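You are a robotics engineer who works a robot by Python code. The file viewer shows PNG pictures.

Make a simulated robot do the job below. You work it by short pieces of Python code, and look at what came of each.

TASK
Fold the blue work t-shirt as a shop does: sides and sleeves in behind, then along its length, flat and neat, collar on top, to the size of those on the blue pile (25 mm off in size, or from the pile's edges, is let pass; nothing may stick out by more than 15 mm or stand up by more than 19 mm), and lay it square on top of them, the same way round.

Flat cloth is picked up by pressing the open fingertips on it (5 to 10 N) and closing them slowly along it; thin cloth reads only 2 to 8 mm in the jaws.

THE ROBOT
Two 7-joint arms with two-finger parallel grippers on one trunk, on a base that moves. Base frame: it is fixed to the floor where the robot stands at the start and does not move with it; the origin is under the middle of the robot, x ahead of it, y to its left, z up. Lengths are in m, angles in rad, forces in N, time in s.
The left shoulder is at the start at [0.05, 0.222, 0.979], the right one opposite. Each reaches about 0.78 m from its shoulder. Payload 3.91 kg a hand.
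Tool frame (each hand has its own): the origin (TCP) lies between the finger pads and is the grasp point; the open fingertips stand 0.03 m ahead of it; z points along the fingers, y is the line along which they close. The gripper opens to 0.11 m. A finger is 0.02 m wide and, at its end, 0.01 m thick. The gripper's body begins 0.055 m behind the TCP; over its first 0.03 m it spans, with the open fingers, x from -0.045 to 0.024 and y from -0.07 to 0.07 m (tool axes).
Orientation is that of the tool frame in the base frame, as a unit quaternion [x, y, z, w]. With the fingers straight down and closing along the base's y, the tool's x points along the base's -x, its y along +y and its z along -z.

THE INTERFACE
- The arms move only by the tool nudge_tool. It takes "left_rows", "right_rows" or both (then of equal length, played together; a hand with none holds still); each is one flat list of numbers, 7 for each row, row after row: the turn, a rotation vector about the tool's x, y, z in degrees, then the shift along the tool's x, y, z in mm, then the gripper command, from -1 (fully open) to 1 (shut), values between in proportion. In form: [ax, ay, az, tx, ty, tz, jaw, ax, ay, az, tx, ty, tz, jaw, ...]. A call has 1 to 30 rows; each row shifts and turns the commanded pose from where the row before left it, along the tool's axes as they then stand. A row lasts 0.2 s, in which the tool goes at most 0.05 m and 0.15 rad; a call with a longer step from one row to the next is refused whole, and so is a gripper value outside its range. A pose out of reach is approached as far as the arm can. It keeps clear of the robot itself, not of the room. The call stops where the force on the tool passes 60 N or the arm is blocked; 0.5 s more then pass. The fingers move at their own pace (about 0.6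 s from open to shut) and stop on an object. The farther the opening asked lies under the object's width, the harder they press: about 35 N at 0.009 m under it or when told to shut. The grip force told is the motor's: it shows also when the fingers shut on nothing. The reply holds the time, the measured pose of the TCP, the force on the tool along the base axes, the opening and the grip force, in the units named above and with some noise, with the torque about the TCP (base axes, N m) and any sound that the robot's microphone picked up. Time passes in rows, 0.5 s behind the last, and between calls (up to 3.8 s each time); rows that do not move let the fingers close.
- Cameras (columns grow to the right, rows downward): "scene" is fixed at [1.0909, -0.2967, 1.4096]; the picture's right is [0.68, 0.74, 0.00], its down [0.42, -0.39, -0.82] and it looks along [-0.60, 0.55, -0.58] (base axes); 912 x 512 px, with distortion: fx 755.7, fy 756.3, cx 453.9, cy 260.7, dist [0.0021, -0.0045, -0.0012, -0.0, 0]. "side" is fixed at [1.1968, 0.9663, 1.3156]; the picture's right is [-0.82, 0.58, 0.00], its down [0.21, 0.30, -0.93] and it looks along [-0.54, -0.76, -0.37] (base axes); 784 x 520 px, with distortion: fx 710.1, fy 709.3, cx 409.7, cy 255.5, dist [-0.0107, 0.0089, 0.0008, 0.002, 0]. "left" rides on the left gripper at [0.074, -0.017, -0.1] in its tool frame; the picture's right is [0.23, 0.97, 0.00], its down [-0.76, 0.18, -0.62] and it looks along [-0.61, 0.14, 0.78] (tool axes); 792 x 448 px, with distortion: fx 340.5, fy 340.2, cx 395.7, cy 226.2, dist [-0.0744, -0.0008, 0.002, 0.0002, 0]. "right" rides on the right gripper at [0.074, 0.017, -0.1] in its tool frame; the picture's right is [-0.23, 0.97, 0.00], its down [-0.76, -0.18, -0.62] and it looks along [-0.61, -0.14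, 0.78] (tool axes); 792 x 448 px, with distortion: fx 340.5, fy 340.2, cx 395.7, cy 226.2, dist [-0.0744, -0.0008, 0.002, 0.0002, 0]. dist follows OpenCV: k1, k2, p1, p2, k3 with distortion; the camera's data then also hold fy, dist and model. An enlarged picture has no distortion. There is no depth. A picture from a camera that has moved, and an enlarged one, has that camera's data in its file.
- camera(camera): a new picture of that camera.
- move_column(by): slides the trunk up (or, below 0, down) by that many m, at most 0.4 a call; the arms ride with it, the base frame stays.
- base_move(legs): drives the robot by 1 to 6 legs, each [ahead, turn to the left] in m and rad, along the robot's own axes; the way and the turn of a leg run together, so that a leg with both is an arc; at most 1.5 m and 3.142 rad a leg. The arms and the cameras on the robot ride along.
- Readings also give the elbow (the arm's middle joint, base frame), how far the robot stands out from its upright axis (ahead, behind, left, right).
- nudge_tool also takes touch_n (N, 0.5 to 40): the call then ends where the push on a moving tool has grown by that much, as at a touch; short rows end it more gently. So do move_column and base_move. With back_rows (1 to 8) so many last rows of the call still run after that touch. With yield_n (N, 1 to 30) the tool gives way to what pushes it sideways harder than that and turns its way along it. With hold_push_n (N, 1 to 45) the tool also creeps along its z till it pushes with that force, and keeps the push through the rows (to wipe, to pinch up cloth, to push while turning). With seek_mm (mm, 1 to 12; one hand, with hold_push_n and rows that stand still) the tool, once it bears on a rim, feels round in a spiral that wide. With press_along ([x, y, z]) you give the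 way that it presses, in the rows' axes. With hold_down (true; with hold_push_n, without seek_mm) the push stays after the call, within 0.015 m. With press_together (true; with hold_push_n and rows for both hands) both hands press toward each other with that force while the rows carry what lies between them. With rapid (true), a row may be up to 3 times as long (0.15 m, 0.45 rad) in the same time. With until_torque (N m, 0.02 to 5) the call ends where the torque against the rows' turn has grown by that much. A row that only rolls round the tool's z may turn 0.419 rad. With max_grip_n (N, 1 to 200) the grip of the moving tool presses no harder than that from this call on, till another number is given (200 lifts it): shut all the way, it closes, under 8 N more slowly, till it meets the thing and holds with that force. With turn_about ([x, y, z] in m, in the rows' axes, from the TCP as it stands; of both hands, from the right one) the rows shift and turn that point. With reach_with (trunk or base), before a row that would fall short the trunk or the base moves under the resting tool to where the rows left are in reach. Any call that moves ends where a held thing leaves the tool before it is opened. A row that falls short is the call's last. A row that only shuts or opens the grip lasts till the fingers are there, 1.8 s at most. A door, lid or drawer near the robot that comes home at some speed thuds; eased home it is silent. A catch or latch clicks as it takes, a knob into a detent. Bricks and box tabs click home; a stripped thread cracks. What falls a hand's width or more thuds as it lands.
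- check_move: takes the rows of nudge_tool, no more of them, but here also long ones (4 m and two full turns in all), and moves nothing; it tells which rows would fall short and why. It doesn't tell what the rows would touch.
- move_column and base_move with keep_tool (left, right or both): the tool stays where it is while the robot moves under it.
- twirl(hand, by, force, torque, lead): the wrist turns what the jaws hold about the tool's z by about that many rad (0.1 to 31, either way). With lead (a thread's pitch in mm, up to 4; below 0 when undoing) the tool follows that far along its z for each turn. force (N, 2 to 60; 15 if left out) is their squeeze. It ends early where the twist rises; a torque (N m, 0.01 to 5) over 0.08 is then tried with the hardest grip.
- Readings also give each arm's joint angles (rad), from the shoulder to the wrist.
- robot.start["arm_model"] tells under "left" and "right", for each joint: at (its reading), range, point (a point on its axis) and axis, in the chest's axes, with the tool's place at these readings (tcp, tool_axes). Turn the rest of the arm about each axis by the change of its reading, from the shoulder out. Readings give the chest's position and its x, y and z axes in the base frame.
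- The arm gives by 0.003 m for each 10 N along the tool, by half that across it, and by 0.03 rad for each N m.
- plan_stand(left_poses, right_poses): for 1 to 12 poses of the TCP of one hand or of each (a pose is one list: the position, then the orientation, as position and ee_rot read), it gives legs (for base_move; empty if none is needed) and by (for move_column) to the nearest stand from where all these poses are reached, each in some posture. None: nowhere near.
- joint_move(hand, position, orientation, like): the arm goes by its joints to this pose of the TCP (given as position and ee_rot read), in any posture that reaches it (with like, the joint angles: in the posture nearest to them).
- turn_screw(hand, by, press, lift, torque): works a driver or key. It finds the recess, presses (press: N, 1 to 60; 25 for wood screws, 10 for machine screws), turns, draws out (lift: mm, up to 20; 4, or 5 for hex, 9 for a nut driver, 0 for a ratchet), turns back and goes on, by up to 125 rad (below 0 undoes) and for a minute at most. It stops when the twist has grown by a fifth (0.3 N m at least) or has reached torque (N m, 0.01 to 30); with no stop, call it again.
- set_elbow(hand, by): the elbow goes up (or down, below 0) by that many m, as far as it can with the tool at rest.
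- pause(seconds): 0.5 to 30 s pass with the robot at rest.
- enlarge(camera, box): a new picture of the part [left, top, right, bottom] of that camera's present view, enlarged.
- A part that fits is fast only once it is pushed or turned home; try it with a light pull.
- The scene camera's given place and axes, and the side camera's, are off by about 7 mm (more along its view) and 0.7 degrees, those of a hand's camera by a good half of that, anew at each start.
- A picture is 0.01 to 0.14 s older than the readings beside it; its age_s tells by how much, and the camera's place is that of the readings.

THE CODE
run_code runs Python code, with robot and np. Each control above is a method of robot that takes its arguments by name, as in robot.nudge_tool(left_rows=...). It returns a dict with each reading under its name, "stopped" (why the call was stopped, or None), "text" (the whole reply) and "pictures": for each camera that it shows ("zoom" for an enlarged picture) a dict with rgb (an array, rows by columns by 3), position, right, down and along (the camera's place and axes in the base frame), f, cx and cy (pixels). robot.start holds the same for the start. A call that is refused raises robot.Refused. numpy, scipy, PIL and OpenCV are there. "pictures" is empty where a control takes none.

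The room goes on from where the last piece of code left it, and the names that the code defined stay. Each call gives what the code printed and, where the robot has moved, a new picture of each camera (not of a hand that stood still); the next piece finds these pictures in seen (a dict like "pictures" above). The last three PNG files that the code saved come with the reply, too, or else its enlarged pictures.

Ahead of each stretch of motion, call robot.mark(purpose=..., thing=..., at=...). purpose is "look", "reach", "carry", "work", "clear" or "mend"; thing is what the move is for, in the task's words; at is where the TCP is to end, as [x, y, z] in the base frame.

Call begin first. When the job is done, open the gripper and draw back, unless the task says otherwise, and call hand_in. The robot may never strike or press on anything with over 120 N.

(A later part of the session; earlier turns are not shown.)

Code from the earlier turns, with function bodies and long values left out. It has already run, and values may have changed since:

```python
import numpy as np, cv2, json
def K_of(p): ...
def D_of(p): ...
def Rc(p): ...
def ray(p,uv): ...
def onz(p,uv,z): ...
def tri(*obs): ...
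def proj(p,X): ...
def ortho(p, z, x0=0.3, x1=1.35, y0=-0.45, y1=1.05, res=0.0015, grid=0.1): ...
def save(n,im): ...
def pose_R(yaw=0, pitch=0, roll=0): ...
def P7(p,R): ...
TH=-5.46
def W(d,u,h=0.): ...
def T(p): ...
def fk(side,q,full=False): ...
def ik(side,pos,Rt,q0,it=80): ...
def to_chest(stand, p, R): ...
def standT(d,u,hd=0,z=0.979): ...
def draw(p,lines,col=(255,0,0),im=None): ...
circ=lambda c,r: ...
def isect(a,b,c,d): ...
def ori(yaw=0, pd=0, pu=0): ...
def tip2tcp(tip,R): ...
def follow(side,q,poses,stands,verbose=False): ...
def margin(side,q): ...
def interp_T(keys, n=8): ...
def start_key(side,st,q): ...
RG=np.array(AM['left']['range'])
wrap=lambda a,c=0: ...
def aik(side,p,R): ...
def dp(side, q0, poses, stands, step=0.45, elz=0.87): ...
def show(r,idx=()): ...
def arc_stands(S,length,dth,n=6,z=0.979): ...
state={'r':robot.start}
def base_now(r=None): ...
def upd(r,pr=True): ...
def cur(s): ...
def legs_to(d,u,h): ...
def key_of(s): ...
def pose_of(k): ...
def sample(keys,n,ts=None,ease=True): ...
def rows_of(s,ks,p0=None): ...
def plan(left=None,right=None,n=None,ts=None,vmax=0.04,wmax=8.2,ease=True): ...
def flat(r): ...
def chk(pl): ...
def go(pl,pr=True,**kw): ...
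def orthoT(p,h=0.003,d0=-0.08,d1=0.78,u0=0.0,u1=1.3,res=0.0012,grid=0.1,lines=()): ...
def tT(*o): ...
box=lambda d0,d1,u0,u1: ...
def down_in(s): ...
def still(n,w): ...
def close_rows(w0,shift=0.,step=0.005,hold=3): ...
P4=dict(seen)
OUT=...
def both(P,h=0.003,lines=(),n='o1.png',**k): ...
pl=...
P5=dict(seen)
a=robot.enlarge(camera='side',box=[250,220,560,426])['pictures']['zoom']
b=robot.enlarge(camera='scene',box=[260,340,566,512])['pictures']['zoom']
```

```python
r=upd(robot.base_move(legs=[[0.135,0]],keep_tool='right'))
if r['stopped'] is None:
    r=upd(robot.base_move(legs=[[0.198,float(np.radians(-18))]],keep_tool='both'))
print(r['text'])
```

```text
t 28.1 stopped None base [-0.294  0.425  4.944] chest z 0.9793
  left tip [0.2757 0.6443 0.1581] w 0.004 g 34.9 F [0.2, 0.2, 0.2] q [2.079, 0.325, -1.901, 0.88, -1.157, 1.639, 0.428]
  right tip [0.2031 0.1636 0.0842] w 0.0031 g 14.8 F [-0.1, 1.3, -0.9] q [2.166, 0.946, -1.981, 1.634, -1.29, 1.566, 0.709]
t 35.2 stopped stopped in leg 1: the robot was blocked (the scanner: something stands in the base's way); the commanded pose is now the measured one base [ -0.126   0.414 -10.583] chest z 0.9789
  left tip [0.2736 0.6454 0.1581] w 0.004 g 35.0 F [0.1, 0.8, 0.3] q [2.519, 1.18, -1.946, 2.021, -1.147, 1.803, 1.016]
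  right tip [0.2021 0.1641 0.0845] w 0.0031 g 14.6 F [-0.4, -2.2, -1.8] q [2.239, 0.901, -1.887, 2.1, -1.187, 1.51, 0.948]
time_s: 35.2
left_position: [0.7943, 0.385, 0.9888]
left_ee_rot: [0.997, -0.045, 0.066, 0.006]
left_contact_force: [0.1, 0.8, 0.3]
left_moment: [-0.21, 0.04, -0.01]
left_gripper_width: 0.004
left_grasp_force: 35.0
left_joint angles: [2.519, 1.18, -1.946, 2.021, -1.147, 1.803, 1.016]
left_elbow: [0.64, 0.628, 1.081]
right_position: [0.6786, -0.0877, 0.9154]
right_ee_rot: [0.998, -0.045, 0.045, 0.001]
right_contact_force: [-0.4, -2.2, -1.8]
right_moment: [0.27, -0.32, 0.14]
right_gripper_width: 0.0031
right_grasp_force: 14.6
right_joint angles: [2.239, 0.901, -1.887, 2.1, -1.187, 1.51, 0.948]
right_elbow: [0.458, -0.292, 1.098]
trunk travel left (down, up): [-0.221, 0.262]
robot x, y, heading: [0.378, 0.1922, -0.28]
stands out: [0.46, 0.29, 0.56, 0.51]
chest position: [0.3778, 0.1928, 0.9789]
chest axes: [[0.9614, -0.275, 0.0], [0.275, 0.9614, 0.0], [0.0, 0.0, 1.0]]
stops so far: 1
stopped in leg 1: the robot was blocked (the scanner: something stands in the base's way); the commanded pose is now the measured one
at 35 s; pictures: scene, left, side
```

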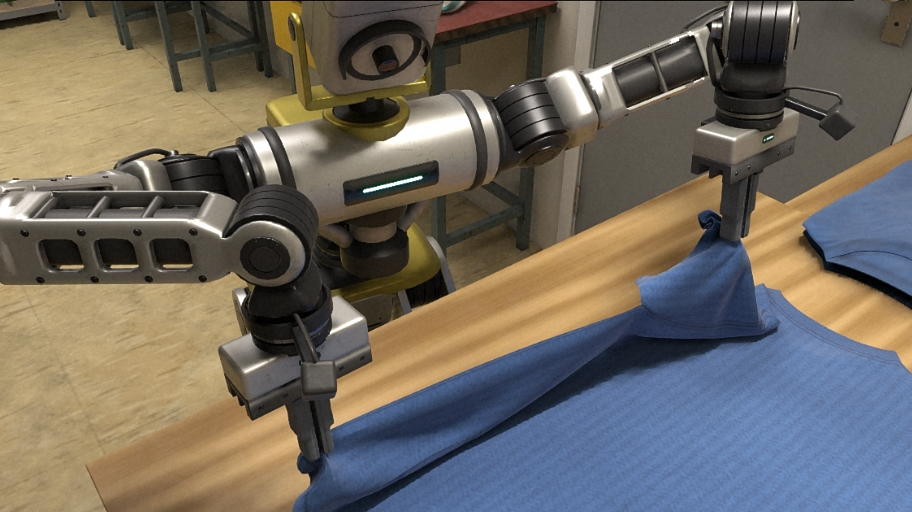

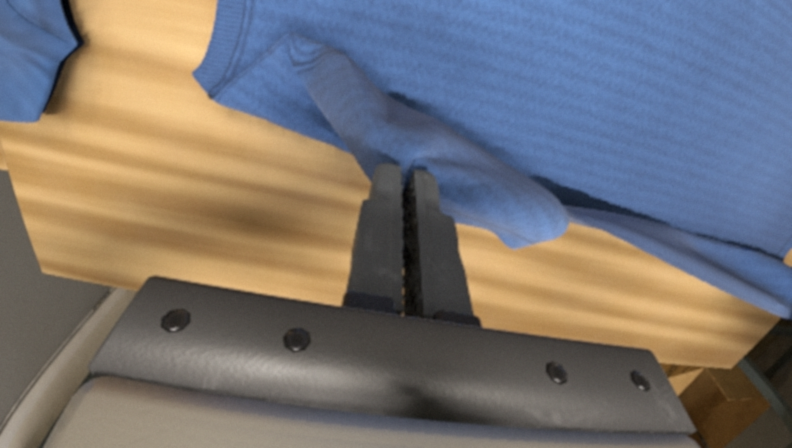

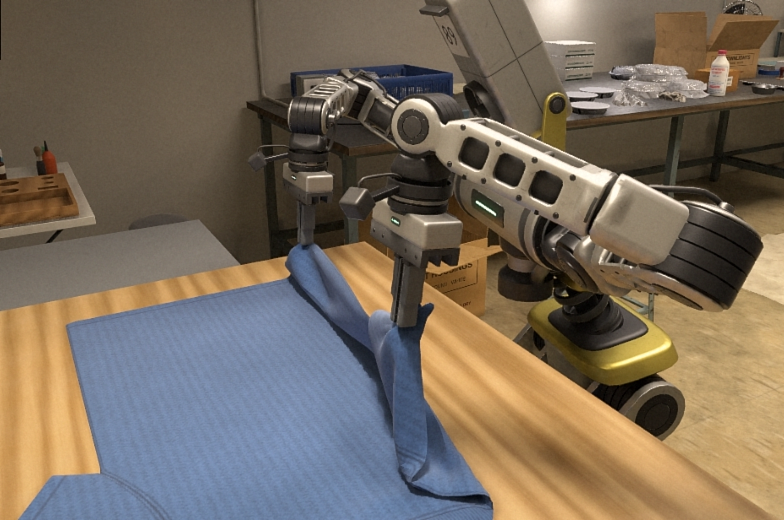

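```python
P6=dict(seen)
FL=[[(0.211,0.05),(0.211,0.9)],[(0.481,0.05),(0.481,0.9)]]
both(P6,lines=[OUT]+FL)
a=robot.enlarge(camera='scene',box=[590,190,850,360])['pictures']['zoom'];save('a.png',a['rgb'])
save('o2.png',orthoT(P6['left'],0.003,d0=0.05,d1=0.5,u0=0.2,u1=0.95,res=0.0008,grid=0.05,lines=[OUT]+FL))
def stand_now():
    r=state['r'];x,y,h=r['robot x, y, heading'];return (x,y,h,r['chest position'][2])
def dpk(side,keys,st=None,n=8,idx=()):
    ps=interp_T([key_of(side)[:6]]+[k[:6] for k in keys],n=n);return show(dp(side,state['r'][side+'_joint angles'],ps,[st or stand_now()]*len(ps)),idx)
for p in(-25,-30,-35): print(p,dpk('left',[[0.34,0.64,0.10,180,-12,0],[0.39,0.64,0.015,180,p,0]]))
```

```text
-25 {'ok': True, 'margin': 0.25, 'Dmax': np.float64(0.521), 'Dmin': np.float64(0.356)}
-30 {'ok': True, 'margin': 0.18, 'Dmax': np.float64(0.537), 'Dmin': np.float64(0.356)}
-35 {'ok': True, 'margin': 0.09, 'Dmax': np.float64(0.553), 'Dmin': np.float64(0.356)}
at 38 s; pictures: o1.png, a.png, o2.png
```

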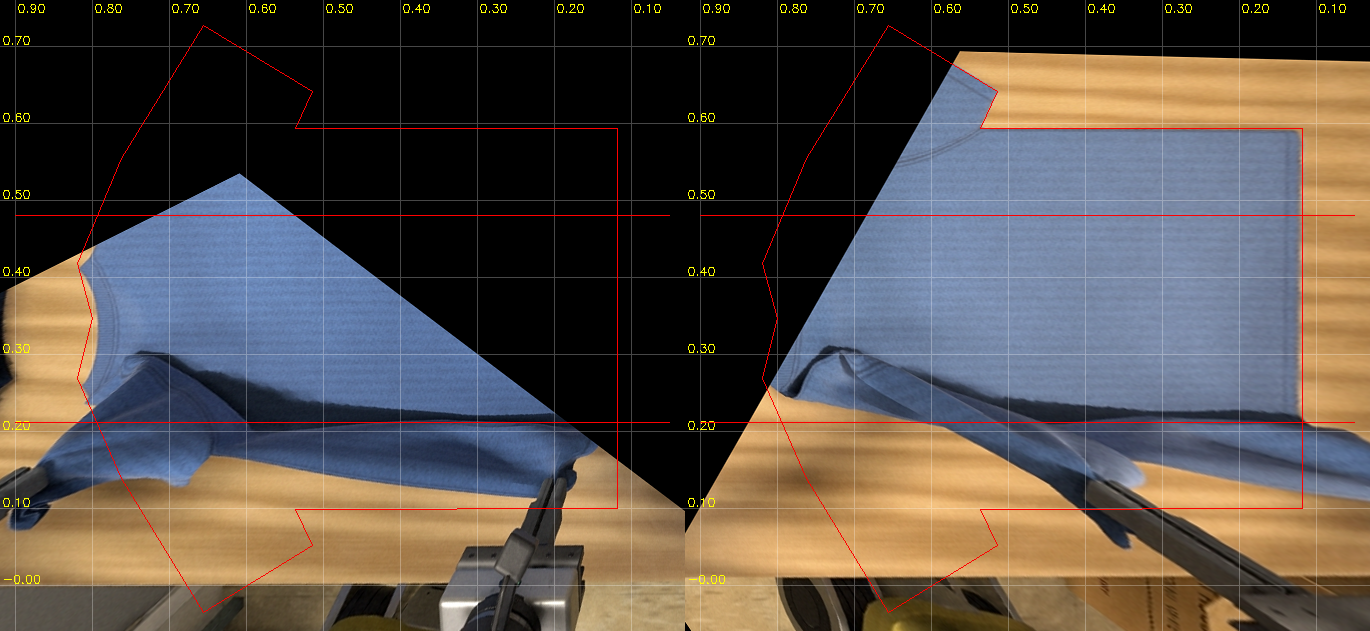

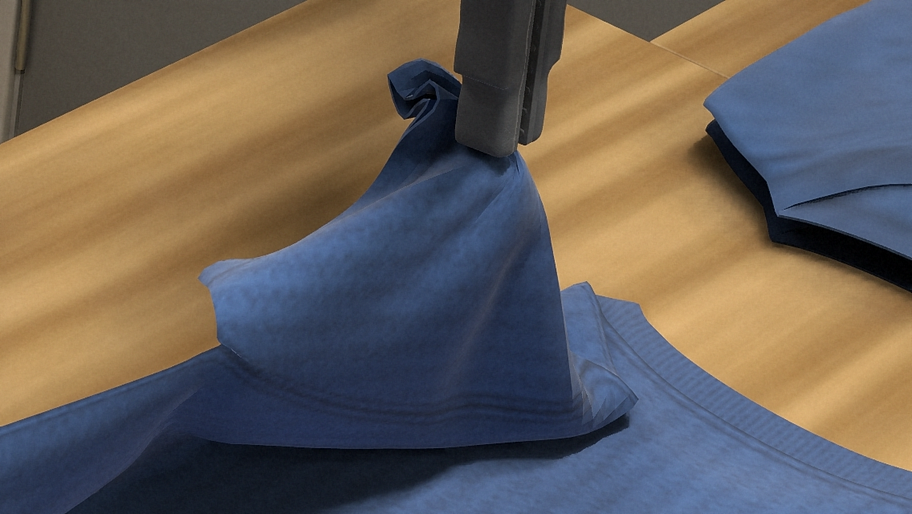

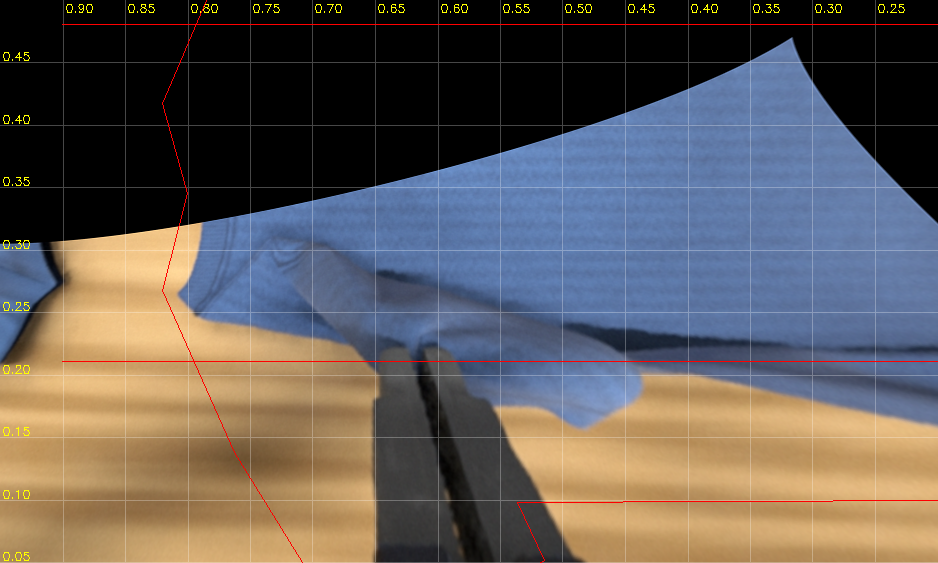

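```python
for p in(8,0,-8): print(p,dpk('left',[[0.225,0.652,0.158,180,(8+p)/2,0],[0.185,0.655,0.14,180,p,0],[0.24,0.655,0.11,180,p-8,0],[0.385,0.65,0.012,180,-33,0]],idx=(15,)))
pl=plan(left=[[0.225,0.652,0.158,180,5,0,0],[0.185,0.655,0.138,180,2,0,0]],n=7);chk(pl)
```

```text
8 {'ok': True, 'margin': 0.08, 'Dmax': np.float64(0.542), 'Dmin': np.float64(0.264)}
      q[ 2.52  1.39 -1.75  2.34 -1.03  1.92  1.21] el[0.1  0.51 0.06]
0 {'ok': True, 'margin': 0.09, 'Dmax': np.float64(0.542), 'Dmin': np.float64(0.289)}
      q[ 2.68  1.33 -2.01  2.25 -0.96  1.91  1.16] el[0.1  0.51 0.08]
-8 {'ok': True, 'margin': 0.1, 'Dmax': np.float64(0.542), 'Dmin': np.float64(0.311)}
      q[ 2.74  1.26 -2.17  2.16 -0.88  1.9   1.1 ] el[0.1 0.5 0.1]
check 7 every row is in reach
at 38 s; pictures: scene, side
```

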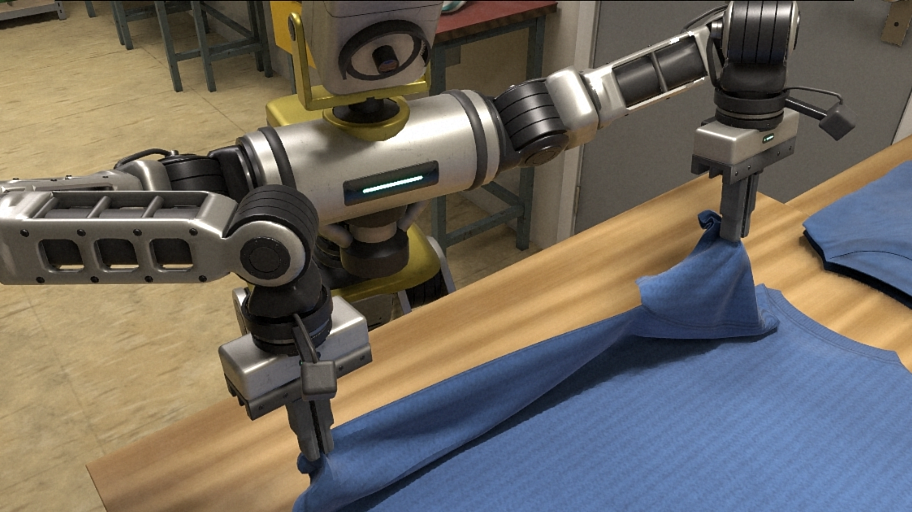

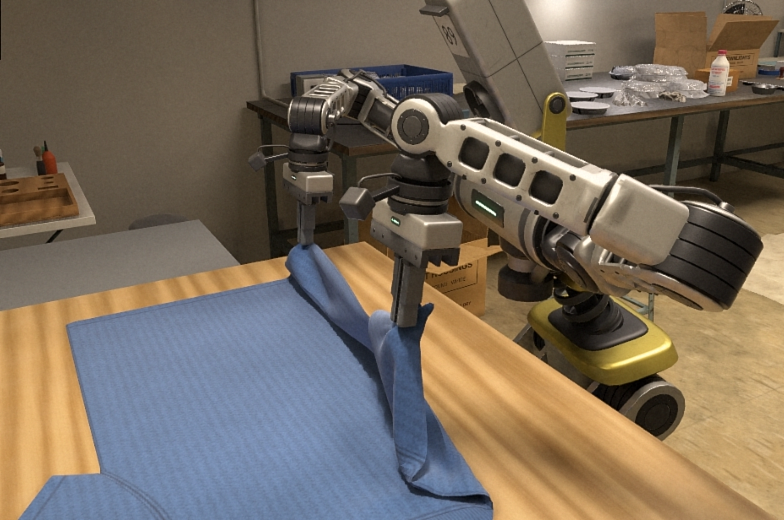

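```python
robot.mark(purpose='mend',thing='roll the near shoulder fold of the blue work t-shirt back to its line',at=[float(v) for v in W(0.185,0.655,0.178)])
pl=plan(left=[[0.228,0.651,0.159,180,3,0,0],[0.185,0.655,0.148,180,-2,0,0]],n=7);r=go(pl)
def look(hand=None,**k):
    P={c:robot.camera(camera=c)['pictures'][c] for c in ['scene','side']+list(hand or [])};return P
P7_=look(['left'])
a=robot.enlarge(camera='scene',box=[560,170,850,360])['pictures']['zoom'];save('a.png',a['rgb'])
save('o2.png',orthoT(P7_['left'],0.01,d0=0.05,d1=0.5,u0=0.2,u1=0.95,res=0.0008,grid=0.05,lines=[OUT]+FL))
```

```text
t 39.8 stopped None base [ -0.127   0.414 -10.583] chest z 0.979
  left tip [0.1849 0.6553 0.1477] w 0.004 g 35.1 F [0.1, 0.1, 1.2] q [2.566, 1.307, -1.883, 2.208, -0.93, 1.948, 1.169]
  right tip [0.202  0.1642 0.0845] w 0.0031 g 14.6 F [-0.4, -2.1, -1.7] q [2.239, 0.901, -1.887, 2.1, -1.187, 1.51, 0.948]
at 40 s; pictures: scene, left, side, a.png, o2.png
```

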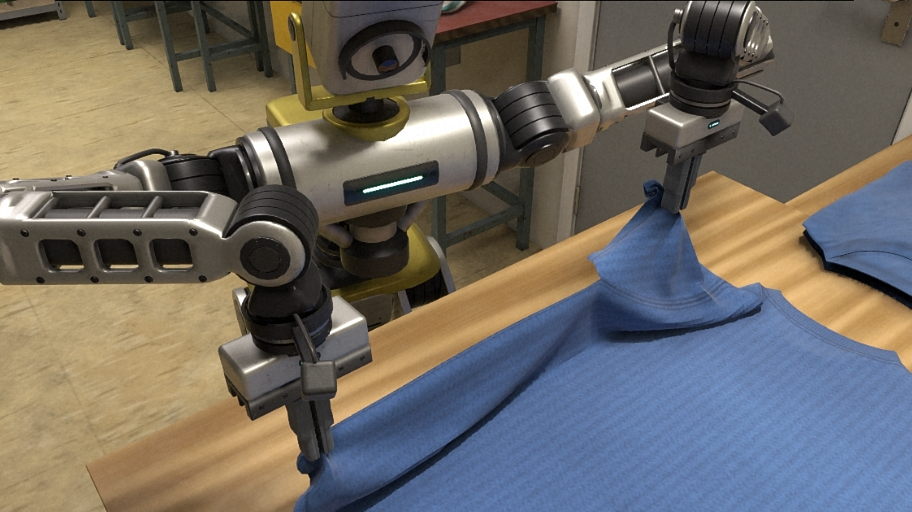

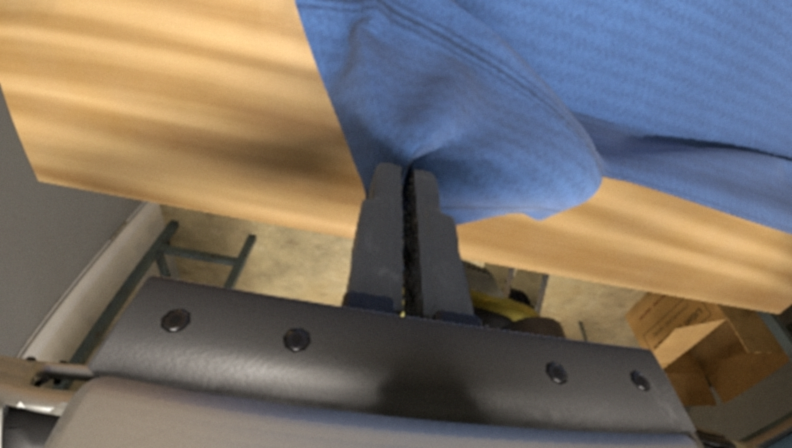

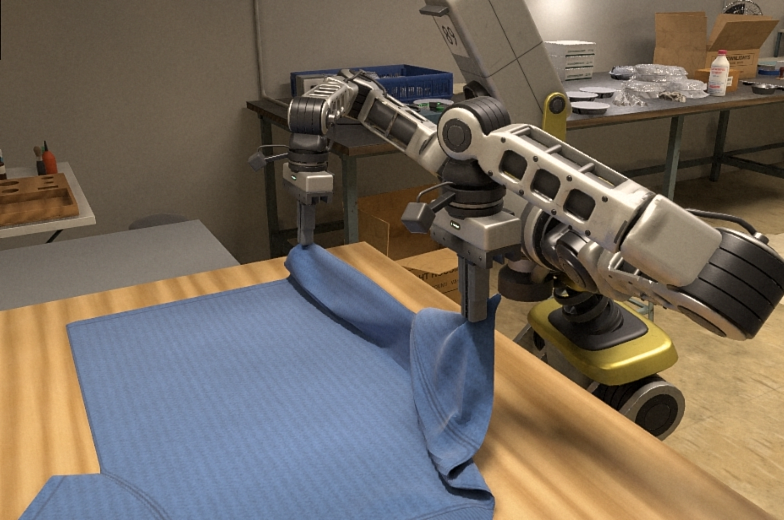

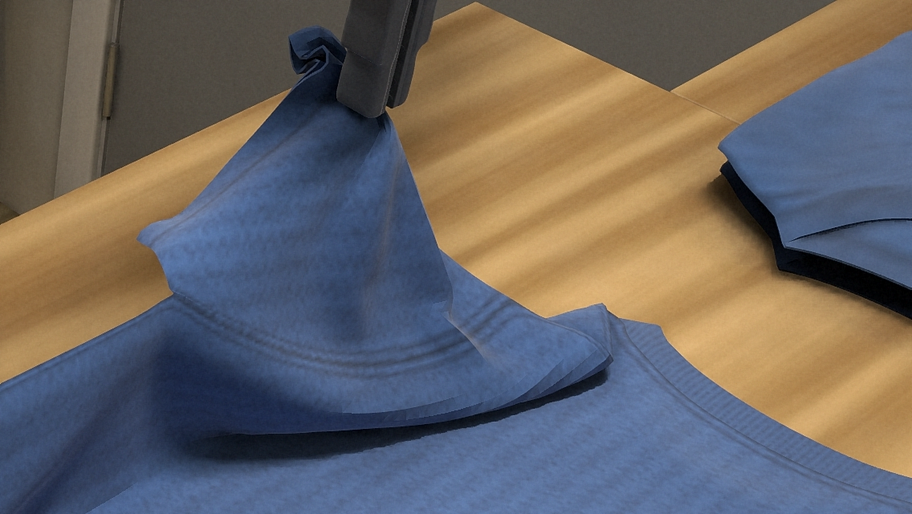

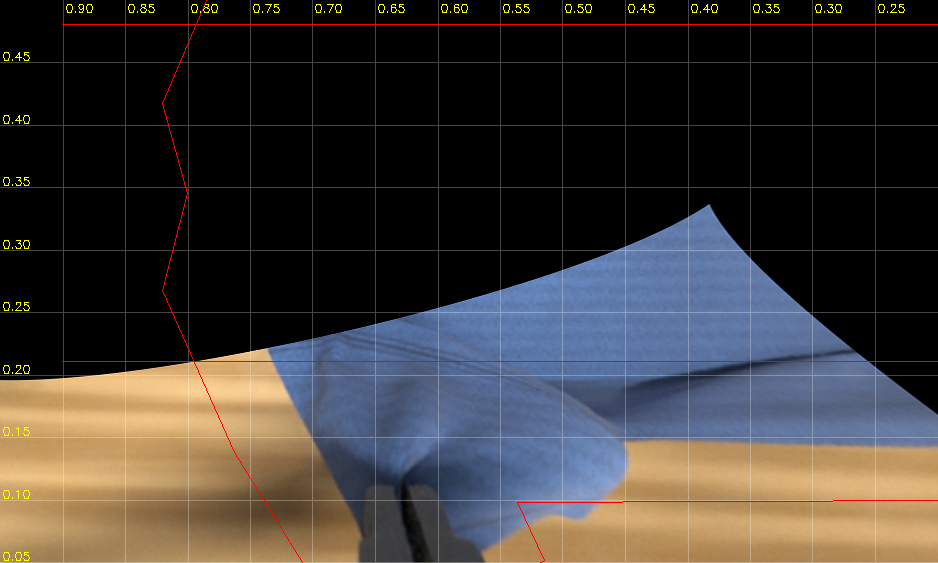

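```python
robot.mark(purpose='mend',thing='draw the near shoulder of the blue work t-shirt straight',at=[float(v) for v in W(0.112,0.638,0.178)])
pl=plan(left=[[0.185,0.625,0.148,180,-2,0,0]],right=[[0.212,0.16,0.064,-180,-8,0,0]],n=4);r=go(pl)
r=upd(robot.base_move(legs=[[-0.075,0]]))
P8=look(['left','right'])
a=robot.enlarge(camera='scene',box=[520,150,850,360])['pictures']['zoom'];save('a.png',a['rgb'])
```

```text
t 41.2 stopped None base [ -0.127   0.414 -10.583] chest z 0.9789
  left tip [0.1851 0.6246 0.1481] w 0.004 g 34.7 F [0.8, 1.6, -0.5] q [2.58, 1.206, -1.918, 2.213, -0.892, 1.848, 1.227]
  right tip [0.2117 0.1598 0.0643] w 0.0031 g 14.3 F [-1.0, 2.2, 1.3] q [2.133, 0.784, -1.922, 1.888, -1.08, 1.606, 0.836]
t 42.4 stopped None base [ -0.202   0.426 -10.64 ] chest z 0.9789
  left tip [0.1108 0.6384 0.148 ] w 0.004 g 34.6 F [-0.1, 0.5, -0.1] q [2.578, 1.203, -1.92, 2.211, -0.892, 1.85, 1.227]
  right tip [0.1372 0.1737 0.0642] w 0.0031 g 14.3 F [0.9, 0.7, 0.9] q [2.133, 0.785, -1.922, 1.89, -1.084, 1.604, 0.838]
at 43 s; pictures: scene, right, left, side, a.png
```

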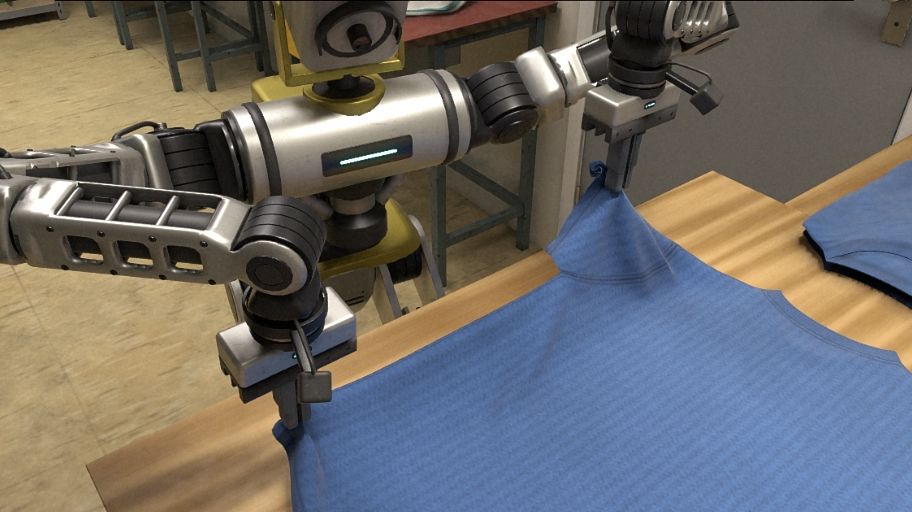

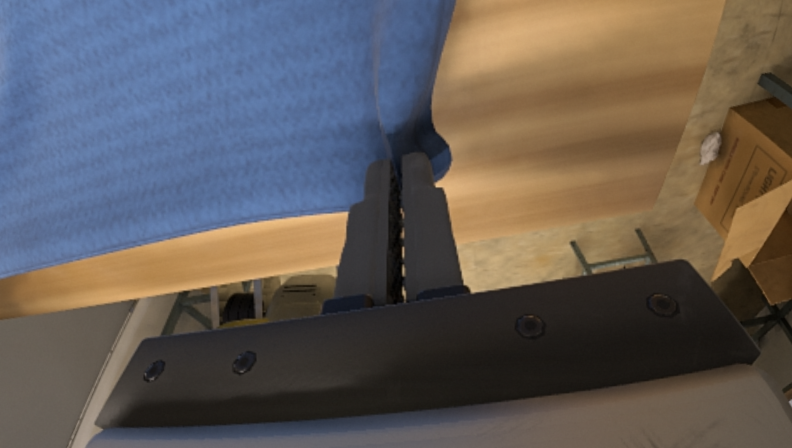

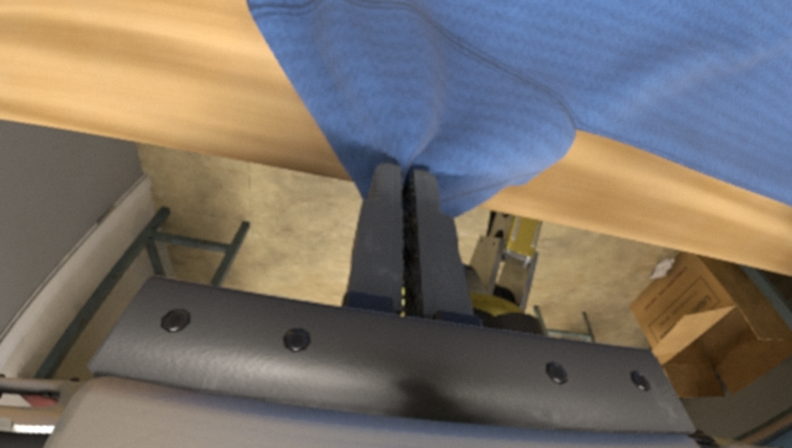

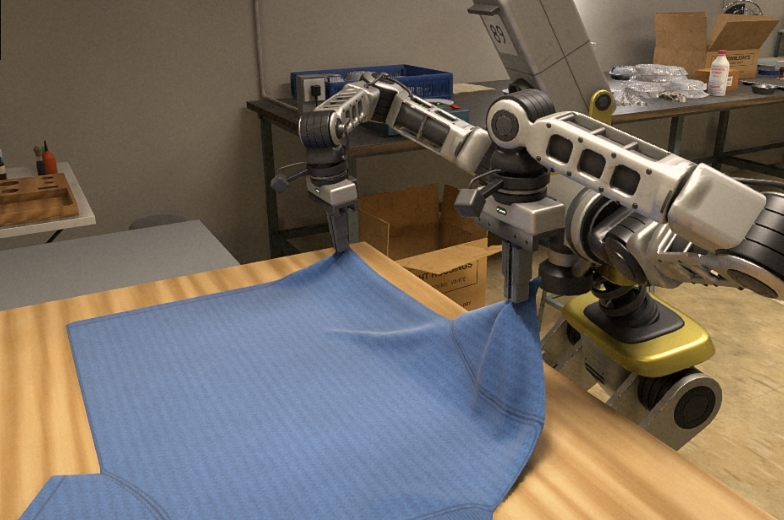

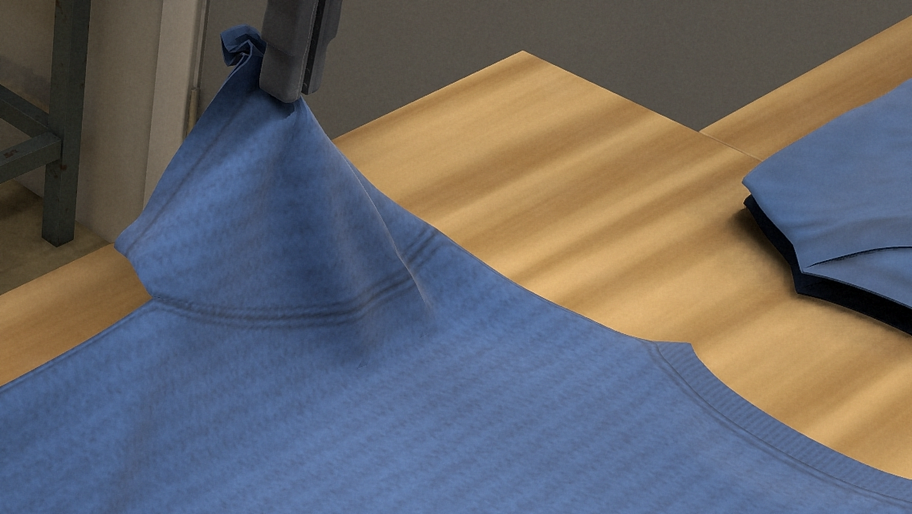

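```python
def dp2(side,segs,z=None):
    # segs: ('arm',keys) or ('ride',dist)
    st=list(stand_now());k=key_of(side)[:6];ps=[];ss=[]
    if z is not None:
        for zz in np.linspace(st[3],z,4): st[3]=zz;ps+=interp_T([k,k],1);ss.append(tuple(st))
    for t,v in segs:
        if t=='arm': p=interp_T([k]+[x[:6] for x in v],6);ps+=p;ss+=[tuple(st)]*len(p);k=np.array(v[-1][:6],float)
        elif t=='ride':
            h=st[2];st[0]+=v*np.cos(h);st[1]+=v*np.sin(h);hh=h-np.radians(TH);k=k+np.array([v*np.cos(hh),v*np.sin(hh),0,0,0,0])
        elif t=='keep':
            for i in range(8):
                h=st[2]+np.radians(v[1])/16;st[0]+=v[0]/8*np.cos(h);st[1]+=v[0]/8*np.sin(h);st[2]+=np.radians(v[1])/8;ps+=interp_T([k,k],1);ss.append(tuple(st))
    r=dp(side,state['r'][side+'_joint angles'],ps,ss);s=' '.join(str(v) for k,v in r.items() if k not in('q','el'))
    if r['ok']:
        mm=np.minimum(r['q']-RG[:,0],RG[:,1]-r['q']);i,j=np.unravel_index(mm.argmin(),mm.shape);s+=f' (i{i}/{len(ps)} j{j+1})'
    return s
for z in (0.98,1.04,1.09):
  for p1_,p2_ in ((-20,-33),(-30,-38),(-38,-42)):
    print(z,p1_,p2_,dp2('left',[('arm',[[0.15,0.64,0.125,180,p1_*.6,0],[0.20,0.648,0.10,180,p1_,0]]),('ride',0.07),('arm',[[0.33,0.637,0.055,180,p2_,0],[0.385,0.637,0.015,180,p2_,0]])],z),'|',
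       dp2('right',[('arm',[[0.15,0.175,0.055,-180,p1_*.7,0],[0.175,0.183,0.05,-180,p1_,0]]),('ride',0.07),('arm',[[0.27,0.17,0.03,-180,p2_,0],[0.29,0.168,0.015,-180,p2_,0]])],z))
```

```text
0.98 -20 -33 True 0.13 0.548 0.298 (i26/28 j6) | True 0.18 0.535 0.376 (i27/28 j6)
0.98 -30 -38 True 0.04 0.564 0.298 (i27/28 j6) | True 0.09 0.551 0.376 (i27/28 j6)
0.98 -38 -42 False 25 jump 0.557 | True 0.01 0.562 0.376 (i27/28 j6)
1.04 -20 -33 True 0.17 0.549 0.264 (i0/28 j6) | True 0.25 0.536 0.364 (i27/28 j6)
1.04 -30 -38 True 0.1 0.566 0.264 (i27/28 j6) | True 0.16 0.553 0.364 (i27/28 j6)
1.04 -38 -42 True 0.01 0.578 0.264 (i27/28 j6) | True 0.08 0.566 0.364 (i27/28 j6)
1.09 -20 -33 True 0.09 0.555 0.243 (i3/28 j4) | True 0.32 0.542 0.361 (i27/28 j6)
1.09 -30 -38 True 0.09 0.572 0.243 (i3/28 j4) | True 0.22 0.56 0.361 (i27/28 j6)
1.09 -38 -42 True 0.0 0.586 0.243 (i27/28 j6) | True 0.12 0.573 0.361 (i27/28 j6)
at 43 s; pictures: none, as the robot has not moved
```

```python
robot.mark(purpose='work',thing='fold near side and sleeve of the blue work t-shirt in',at=[float(v) for v in W(0.40,0.637,0.04)])
pl=plan(left=[[0.15,0.642,0.122,180,-16,0,0],[0.20,0.648,0.10,180,-27,0,0]],right=[[0.153,0.178,0.056,-180,-19,0,0],[0.175,0.183,0.05,-180,-28,0,0]],n=9);chk(pl);r=go(pl)
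a=robot.enlarge(camera='scene',box=[520,170,850,380])['pictures']['zoom'];save('a.png',a['rgb'])
a=robot.enlarge(camera='side',box=[250,220,600,520])['pictures']['zoom'];save('b.png',a['rgb'])
```

```text
check 9 every row is in reach
t 44.9 stopped None base [ -0.202   0.426 -10.64 ] chest z 0.9795
  left tip [0.1998 0.6488 0.0996] w 0.004 g 34.9 F [1.6, -0.5, -0.3] q [2.217, 0.955, -2.07, 1.648, -0.871, 1.916, 0.853]
  right tip [0.1746 0.1826 0.0501] w 0.0031 g 14.5 F [-1.6, 0.5, 0.3] q [1.946, 0.497, -1.95, 1.384, -0.92, 1.852, 0.642]
at 45 s; pictures: scene, right, left, side, a.png, b.png
```

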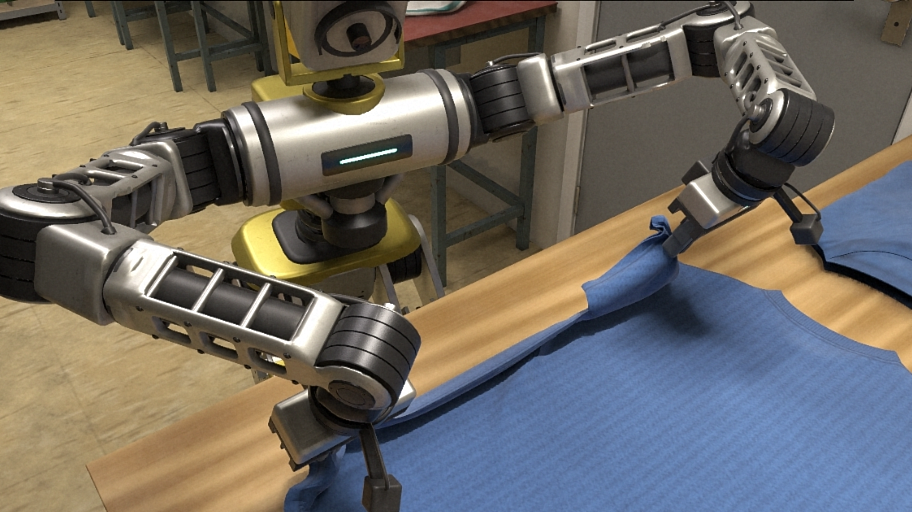

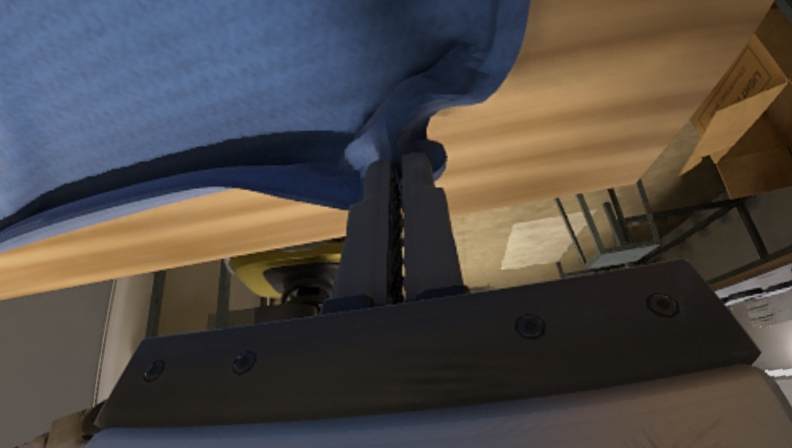

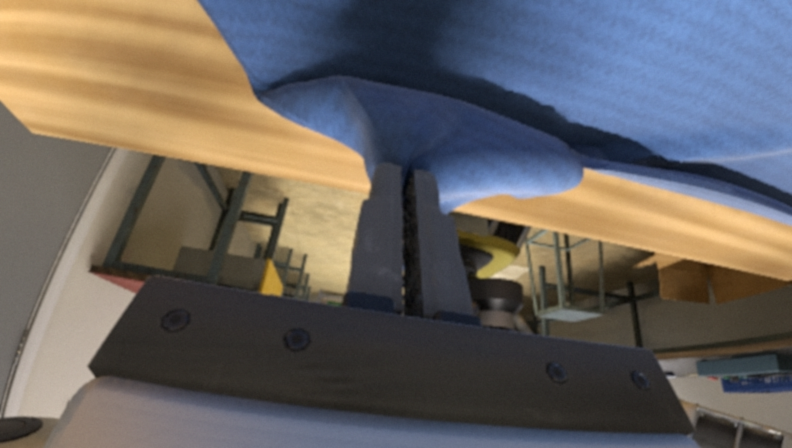

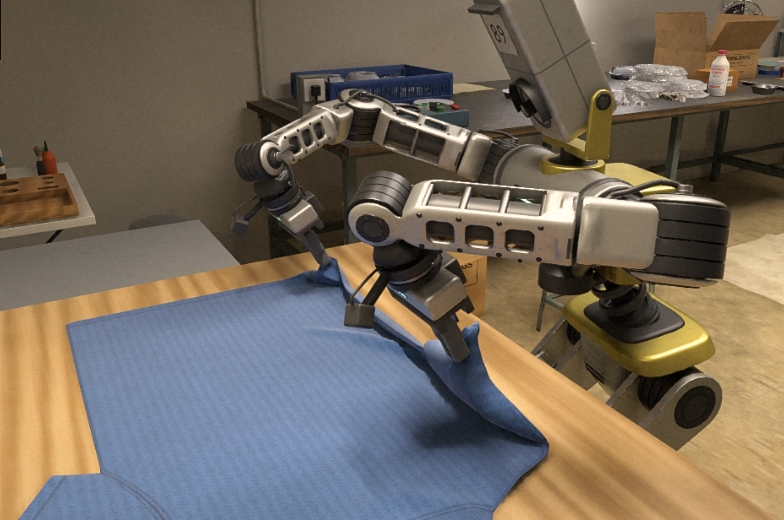

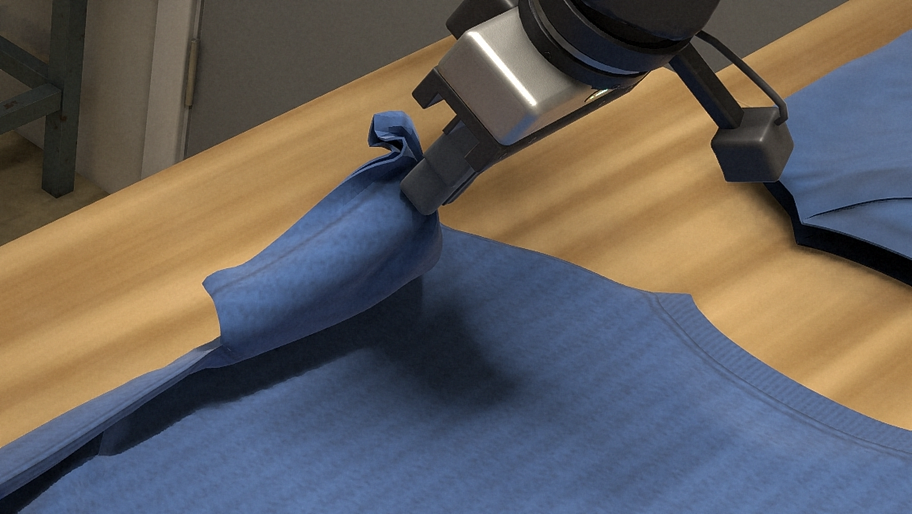

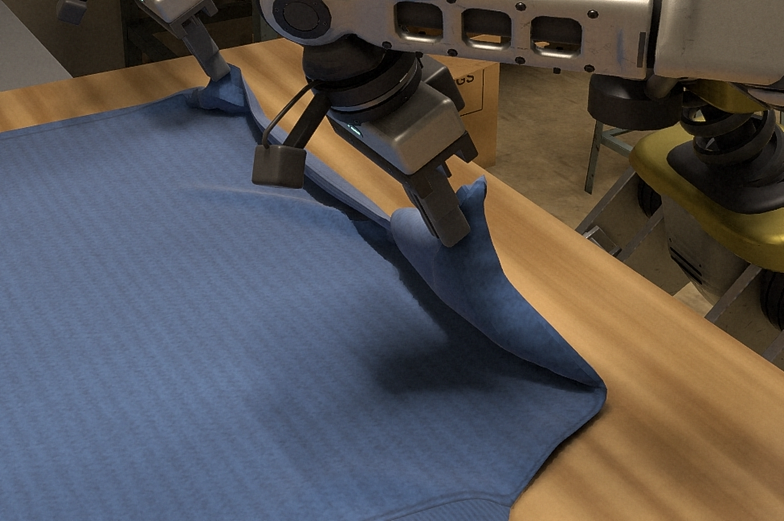

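```python
r=upd(robot.base_move(legs=[[0.068,0]]))
pl=plan(left=[[0.32,0.637,0.068,180,-32,0,0],[0.368,0.637,0.035,180,-35,0,0]],right=[[0.262,0.168,0.04,-180,-33,0,0],[0.278,0.166,0.028,-180,-35,0,0]],n=8);chk(pl);r=go(pl)
P9=look(['left','right'])
both(P9,h=0.008,lines=[OUT]+FL)
a=robot.enlarge(camera='scene',box=[520,200,850,400])['pictures']['zoom'];save('a.png',a['rgb'])
a=robot.enlarge(camera='side',box=[200,220,600,520])['pictures']['zoom'];save('b.png',a['rgb'])
```

```text
t 46.5 stopped None base [ -0.138   0.416 -10.411] chest z 0.9795
  left tip [0.2676 0.6353 0.0997] w 0.004 g 35.2 F [1.8, -0.3, -0.7] q [2.213, 0.953, -2.07, 1.641, -0.866, 1.92, 0.85]
  right tip [0.2413 0.1697 0.0497] w 0.0031 g 14.2 F [-0.6, 0.7, -0.2] q [1.946, 0.497, -1.95, 1.386, -0.92, 1.85, 0.644]
check 8 every row is in reach
t 48.7 stopped None base [ -0.138   0.416 -10.411] chest z 0.9794
  left tip [0.368  0.6368 0.0348] w 0.004 g 35.1 F [1.6, 0.4, -0.8] q [1.873, 0.625, -2.091, 0.951, -0.915, 1.998, 0.468]
  right tip [0.2781 0.1665 0.0284] w 0.0031 g 14.4 F [-0.5, 0.3, 1.5] q [1.854, 0.304, -2.046, 1.019, -0.881, 1.951, 0.45]
at 49 s; pictures: scene, right, left, side, o1.png, a.png, b.png
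```

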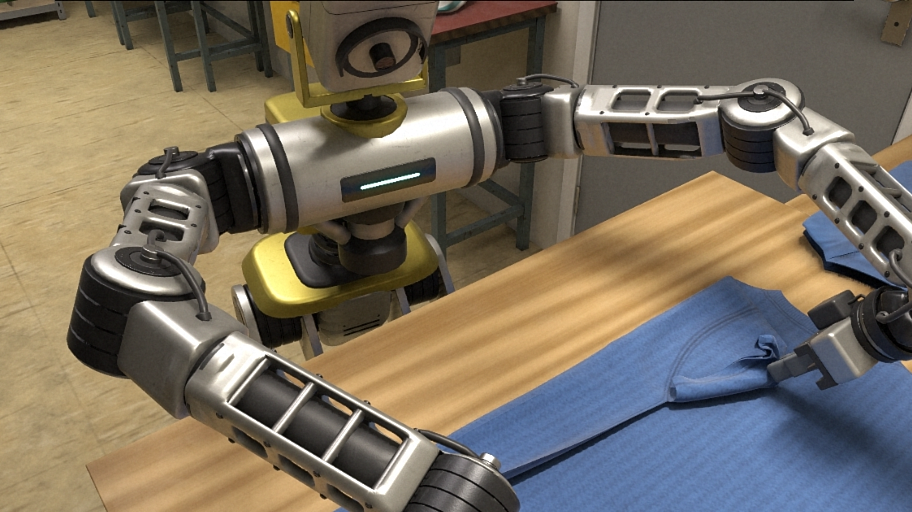

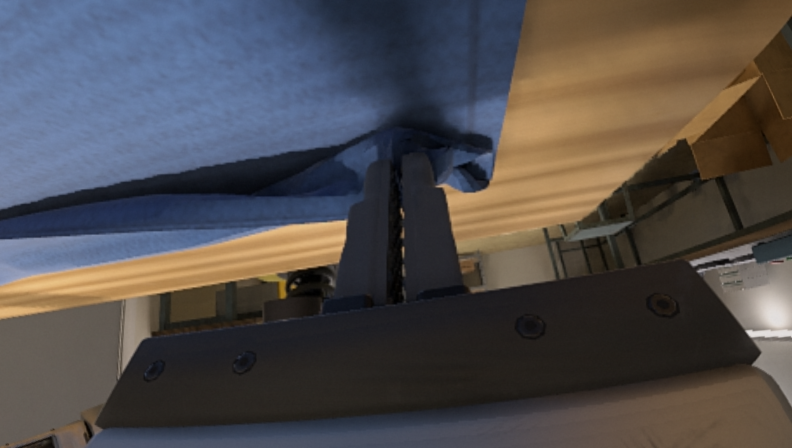

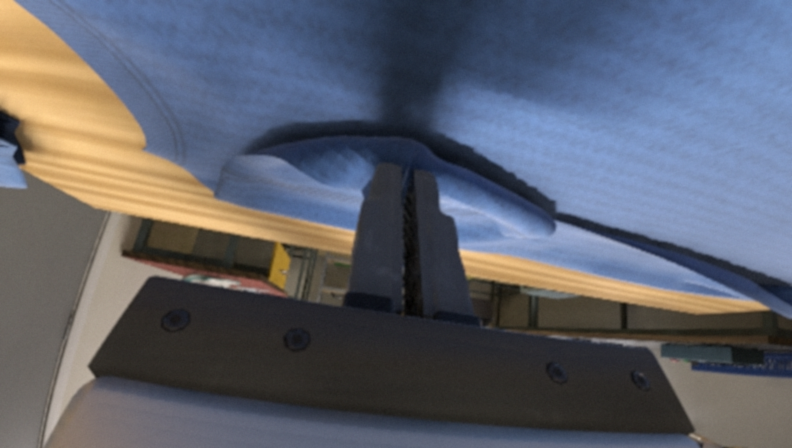

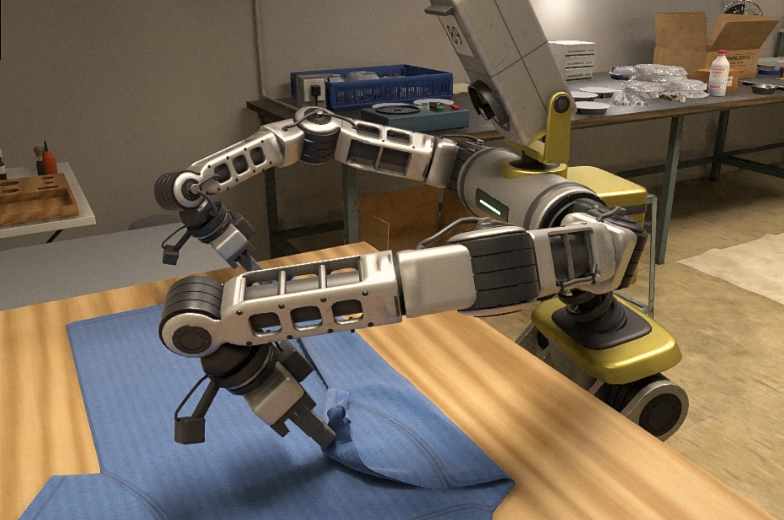

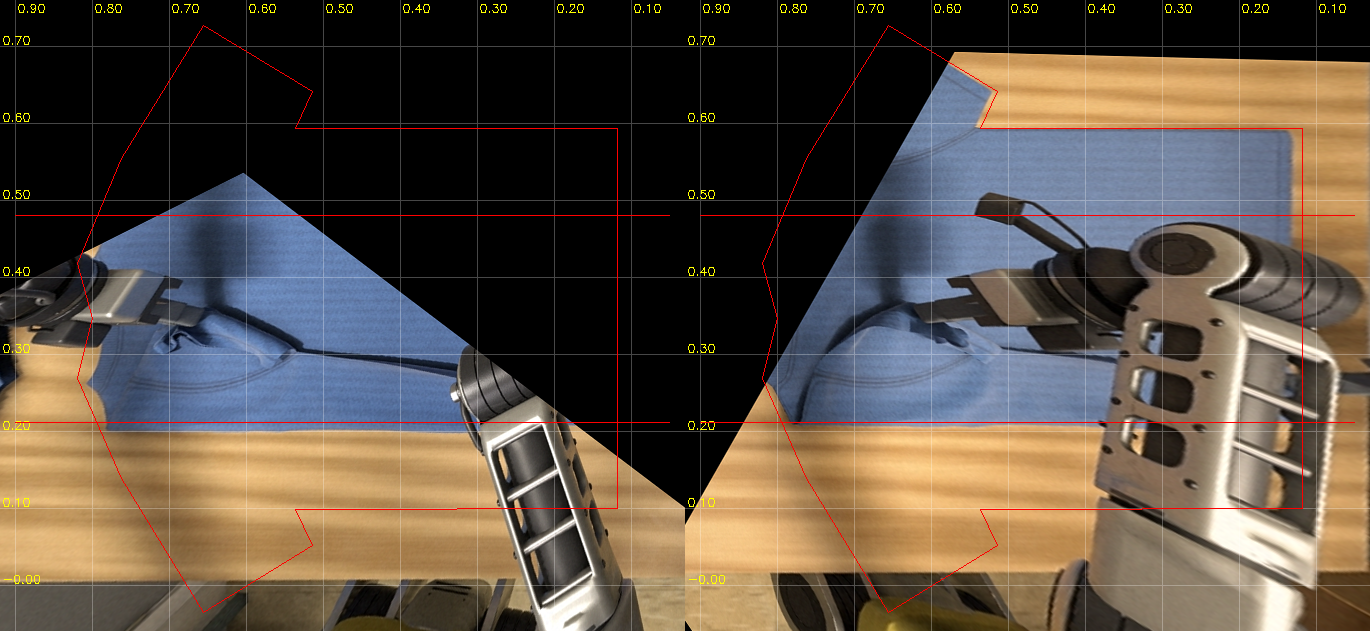

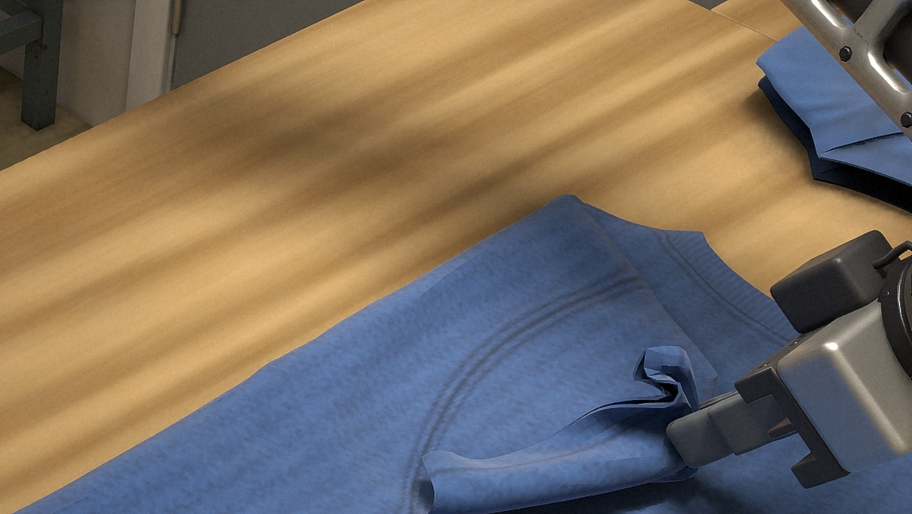

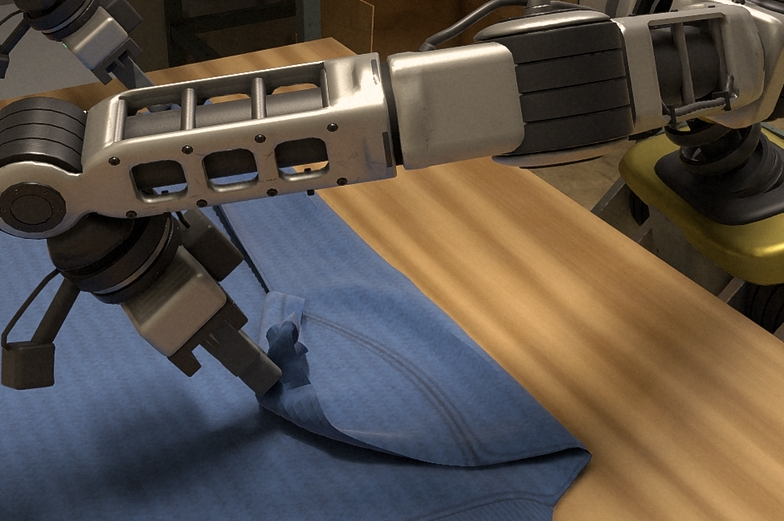

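```python
pl=plan(left=[[0.386,0.637,0.02,180,-33,0,0]],right=[[0.297,0.163,0.018,-180,-34,0,0]],n=4);chk(pl);r=go(pl)
a=robot.enlarge(camera='right',box=[280,80,560,240])['pictures']['zoom'];save('a.png',a['rgb'])
robot.mark(purpose='clear',thing='near side of the blue work t-shirt',at=[float(v) for v in W(0.44,0.637,0.11)])
pl=plan(left=[[0.388,0.637,0.02,180,-32,0,0.035],[0.40,0.637,0.025,180,-29,0,0.07],[0.44,0.637,0.08,180,-12,0,0.07]],right=[[0.299,0.156,0.018,-180,-33,0,0.035],[0.311,0.15,0.024,-180,-30,0,0.07],[0.35,0.15,0.08,-180,-12,0,0.07]],n=12,ts=[0,0.3,0.55,1],ease=False);chk(pl);r=go(pl)
```

```text
check 4 every row is in reach
t 50.0 stopped None base [ -0.138   0.416 -10.411] chest z 0.9794
  left tip [0.3856 0.6366 0.0206] w 0.004 g 35.3 F [0.8, 0.3, 0.3] q [1.822, 0.571, -2.087, 0.834, -0.941, 1.984, 0.4]
  right tip [0.2965 0.1631 0.018 ] w 0.0031 g 14.5 F [-1.4, 0.1, 1.0] q [1.806, 0.248, -2.049, 0.876, -0.908, 1.967, 0.382]
check 12 every row is in reach
t 52.9 stopped None base [ -0.138   0.416 -10.411] chest z 0.9794
  left tip [0.4405 0.6367 0.0801] w 0.0707 g 0.1 F [0.8, 0.8, 0.2] q [1.995, 0.609, -2.047, 0.908, -1.075, 1.808, 0.417]
  right tip [0.3506 0.15   0.0798] w 0.0701 g 0.2 F [-1.3, 0.1, 0.3] q [1.979, 0.328, -1.988, 0.967, -1.021, 1.772, 0.375]
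at 53 s; pictures: scene, right, left, side, a.png
```

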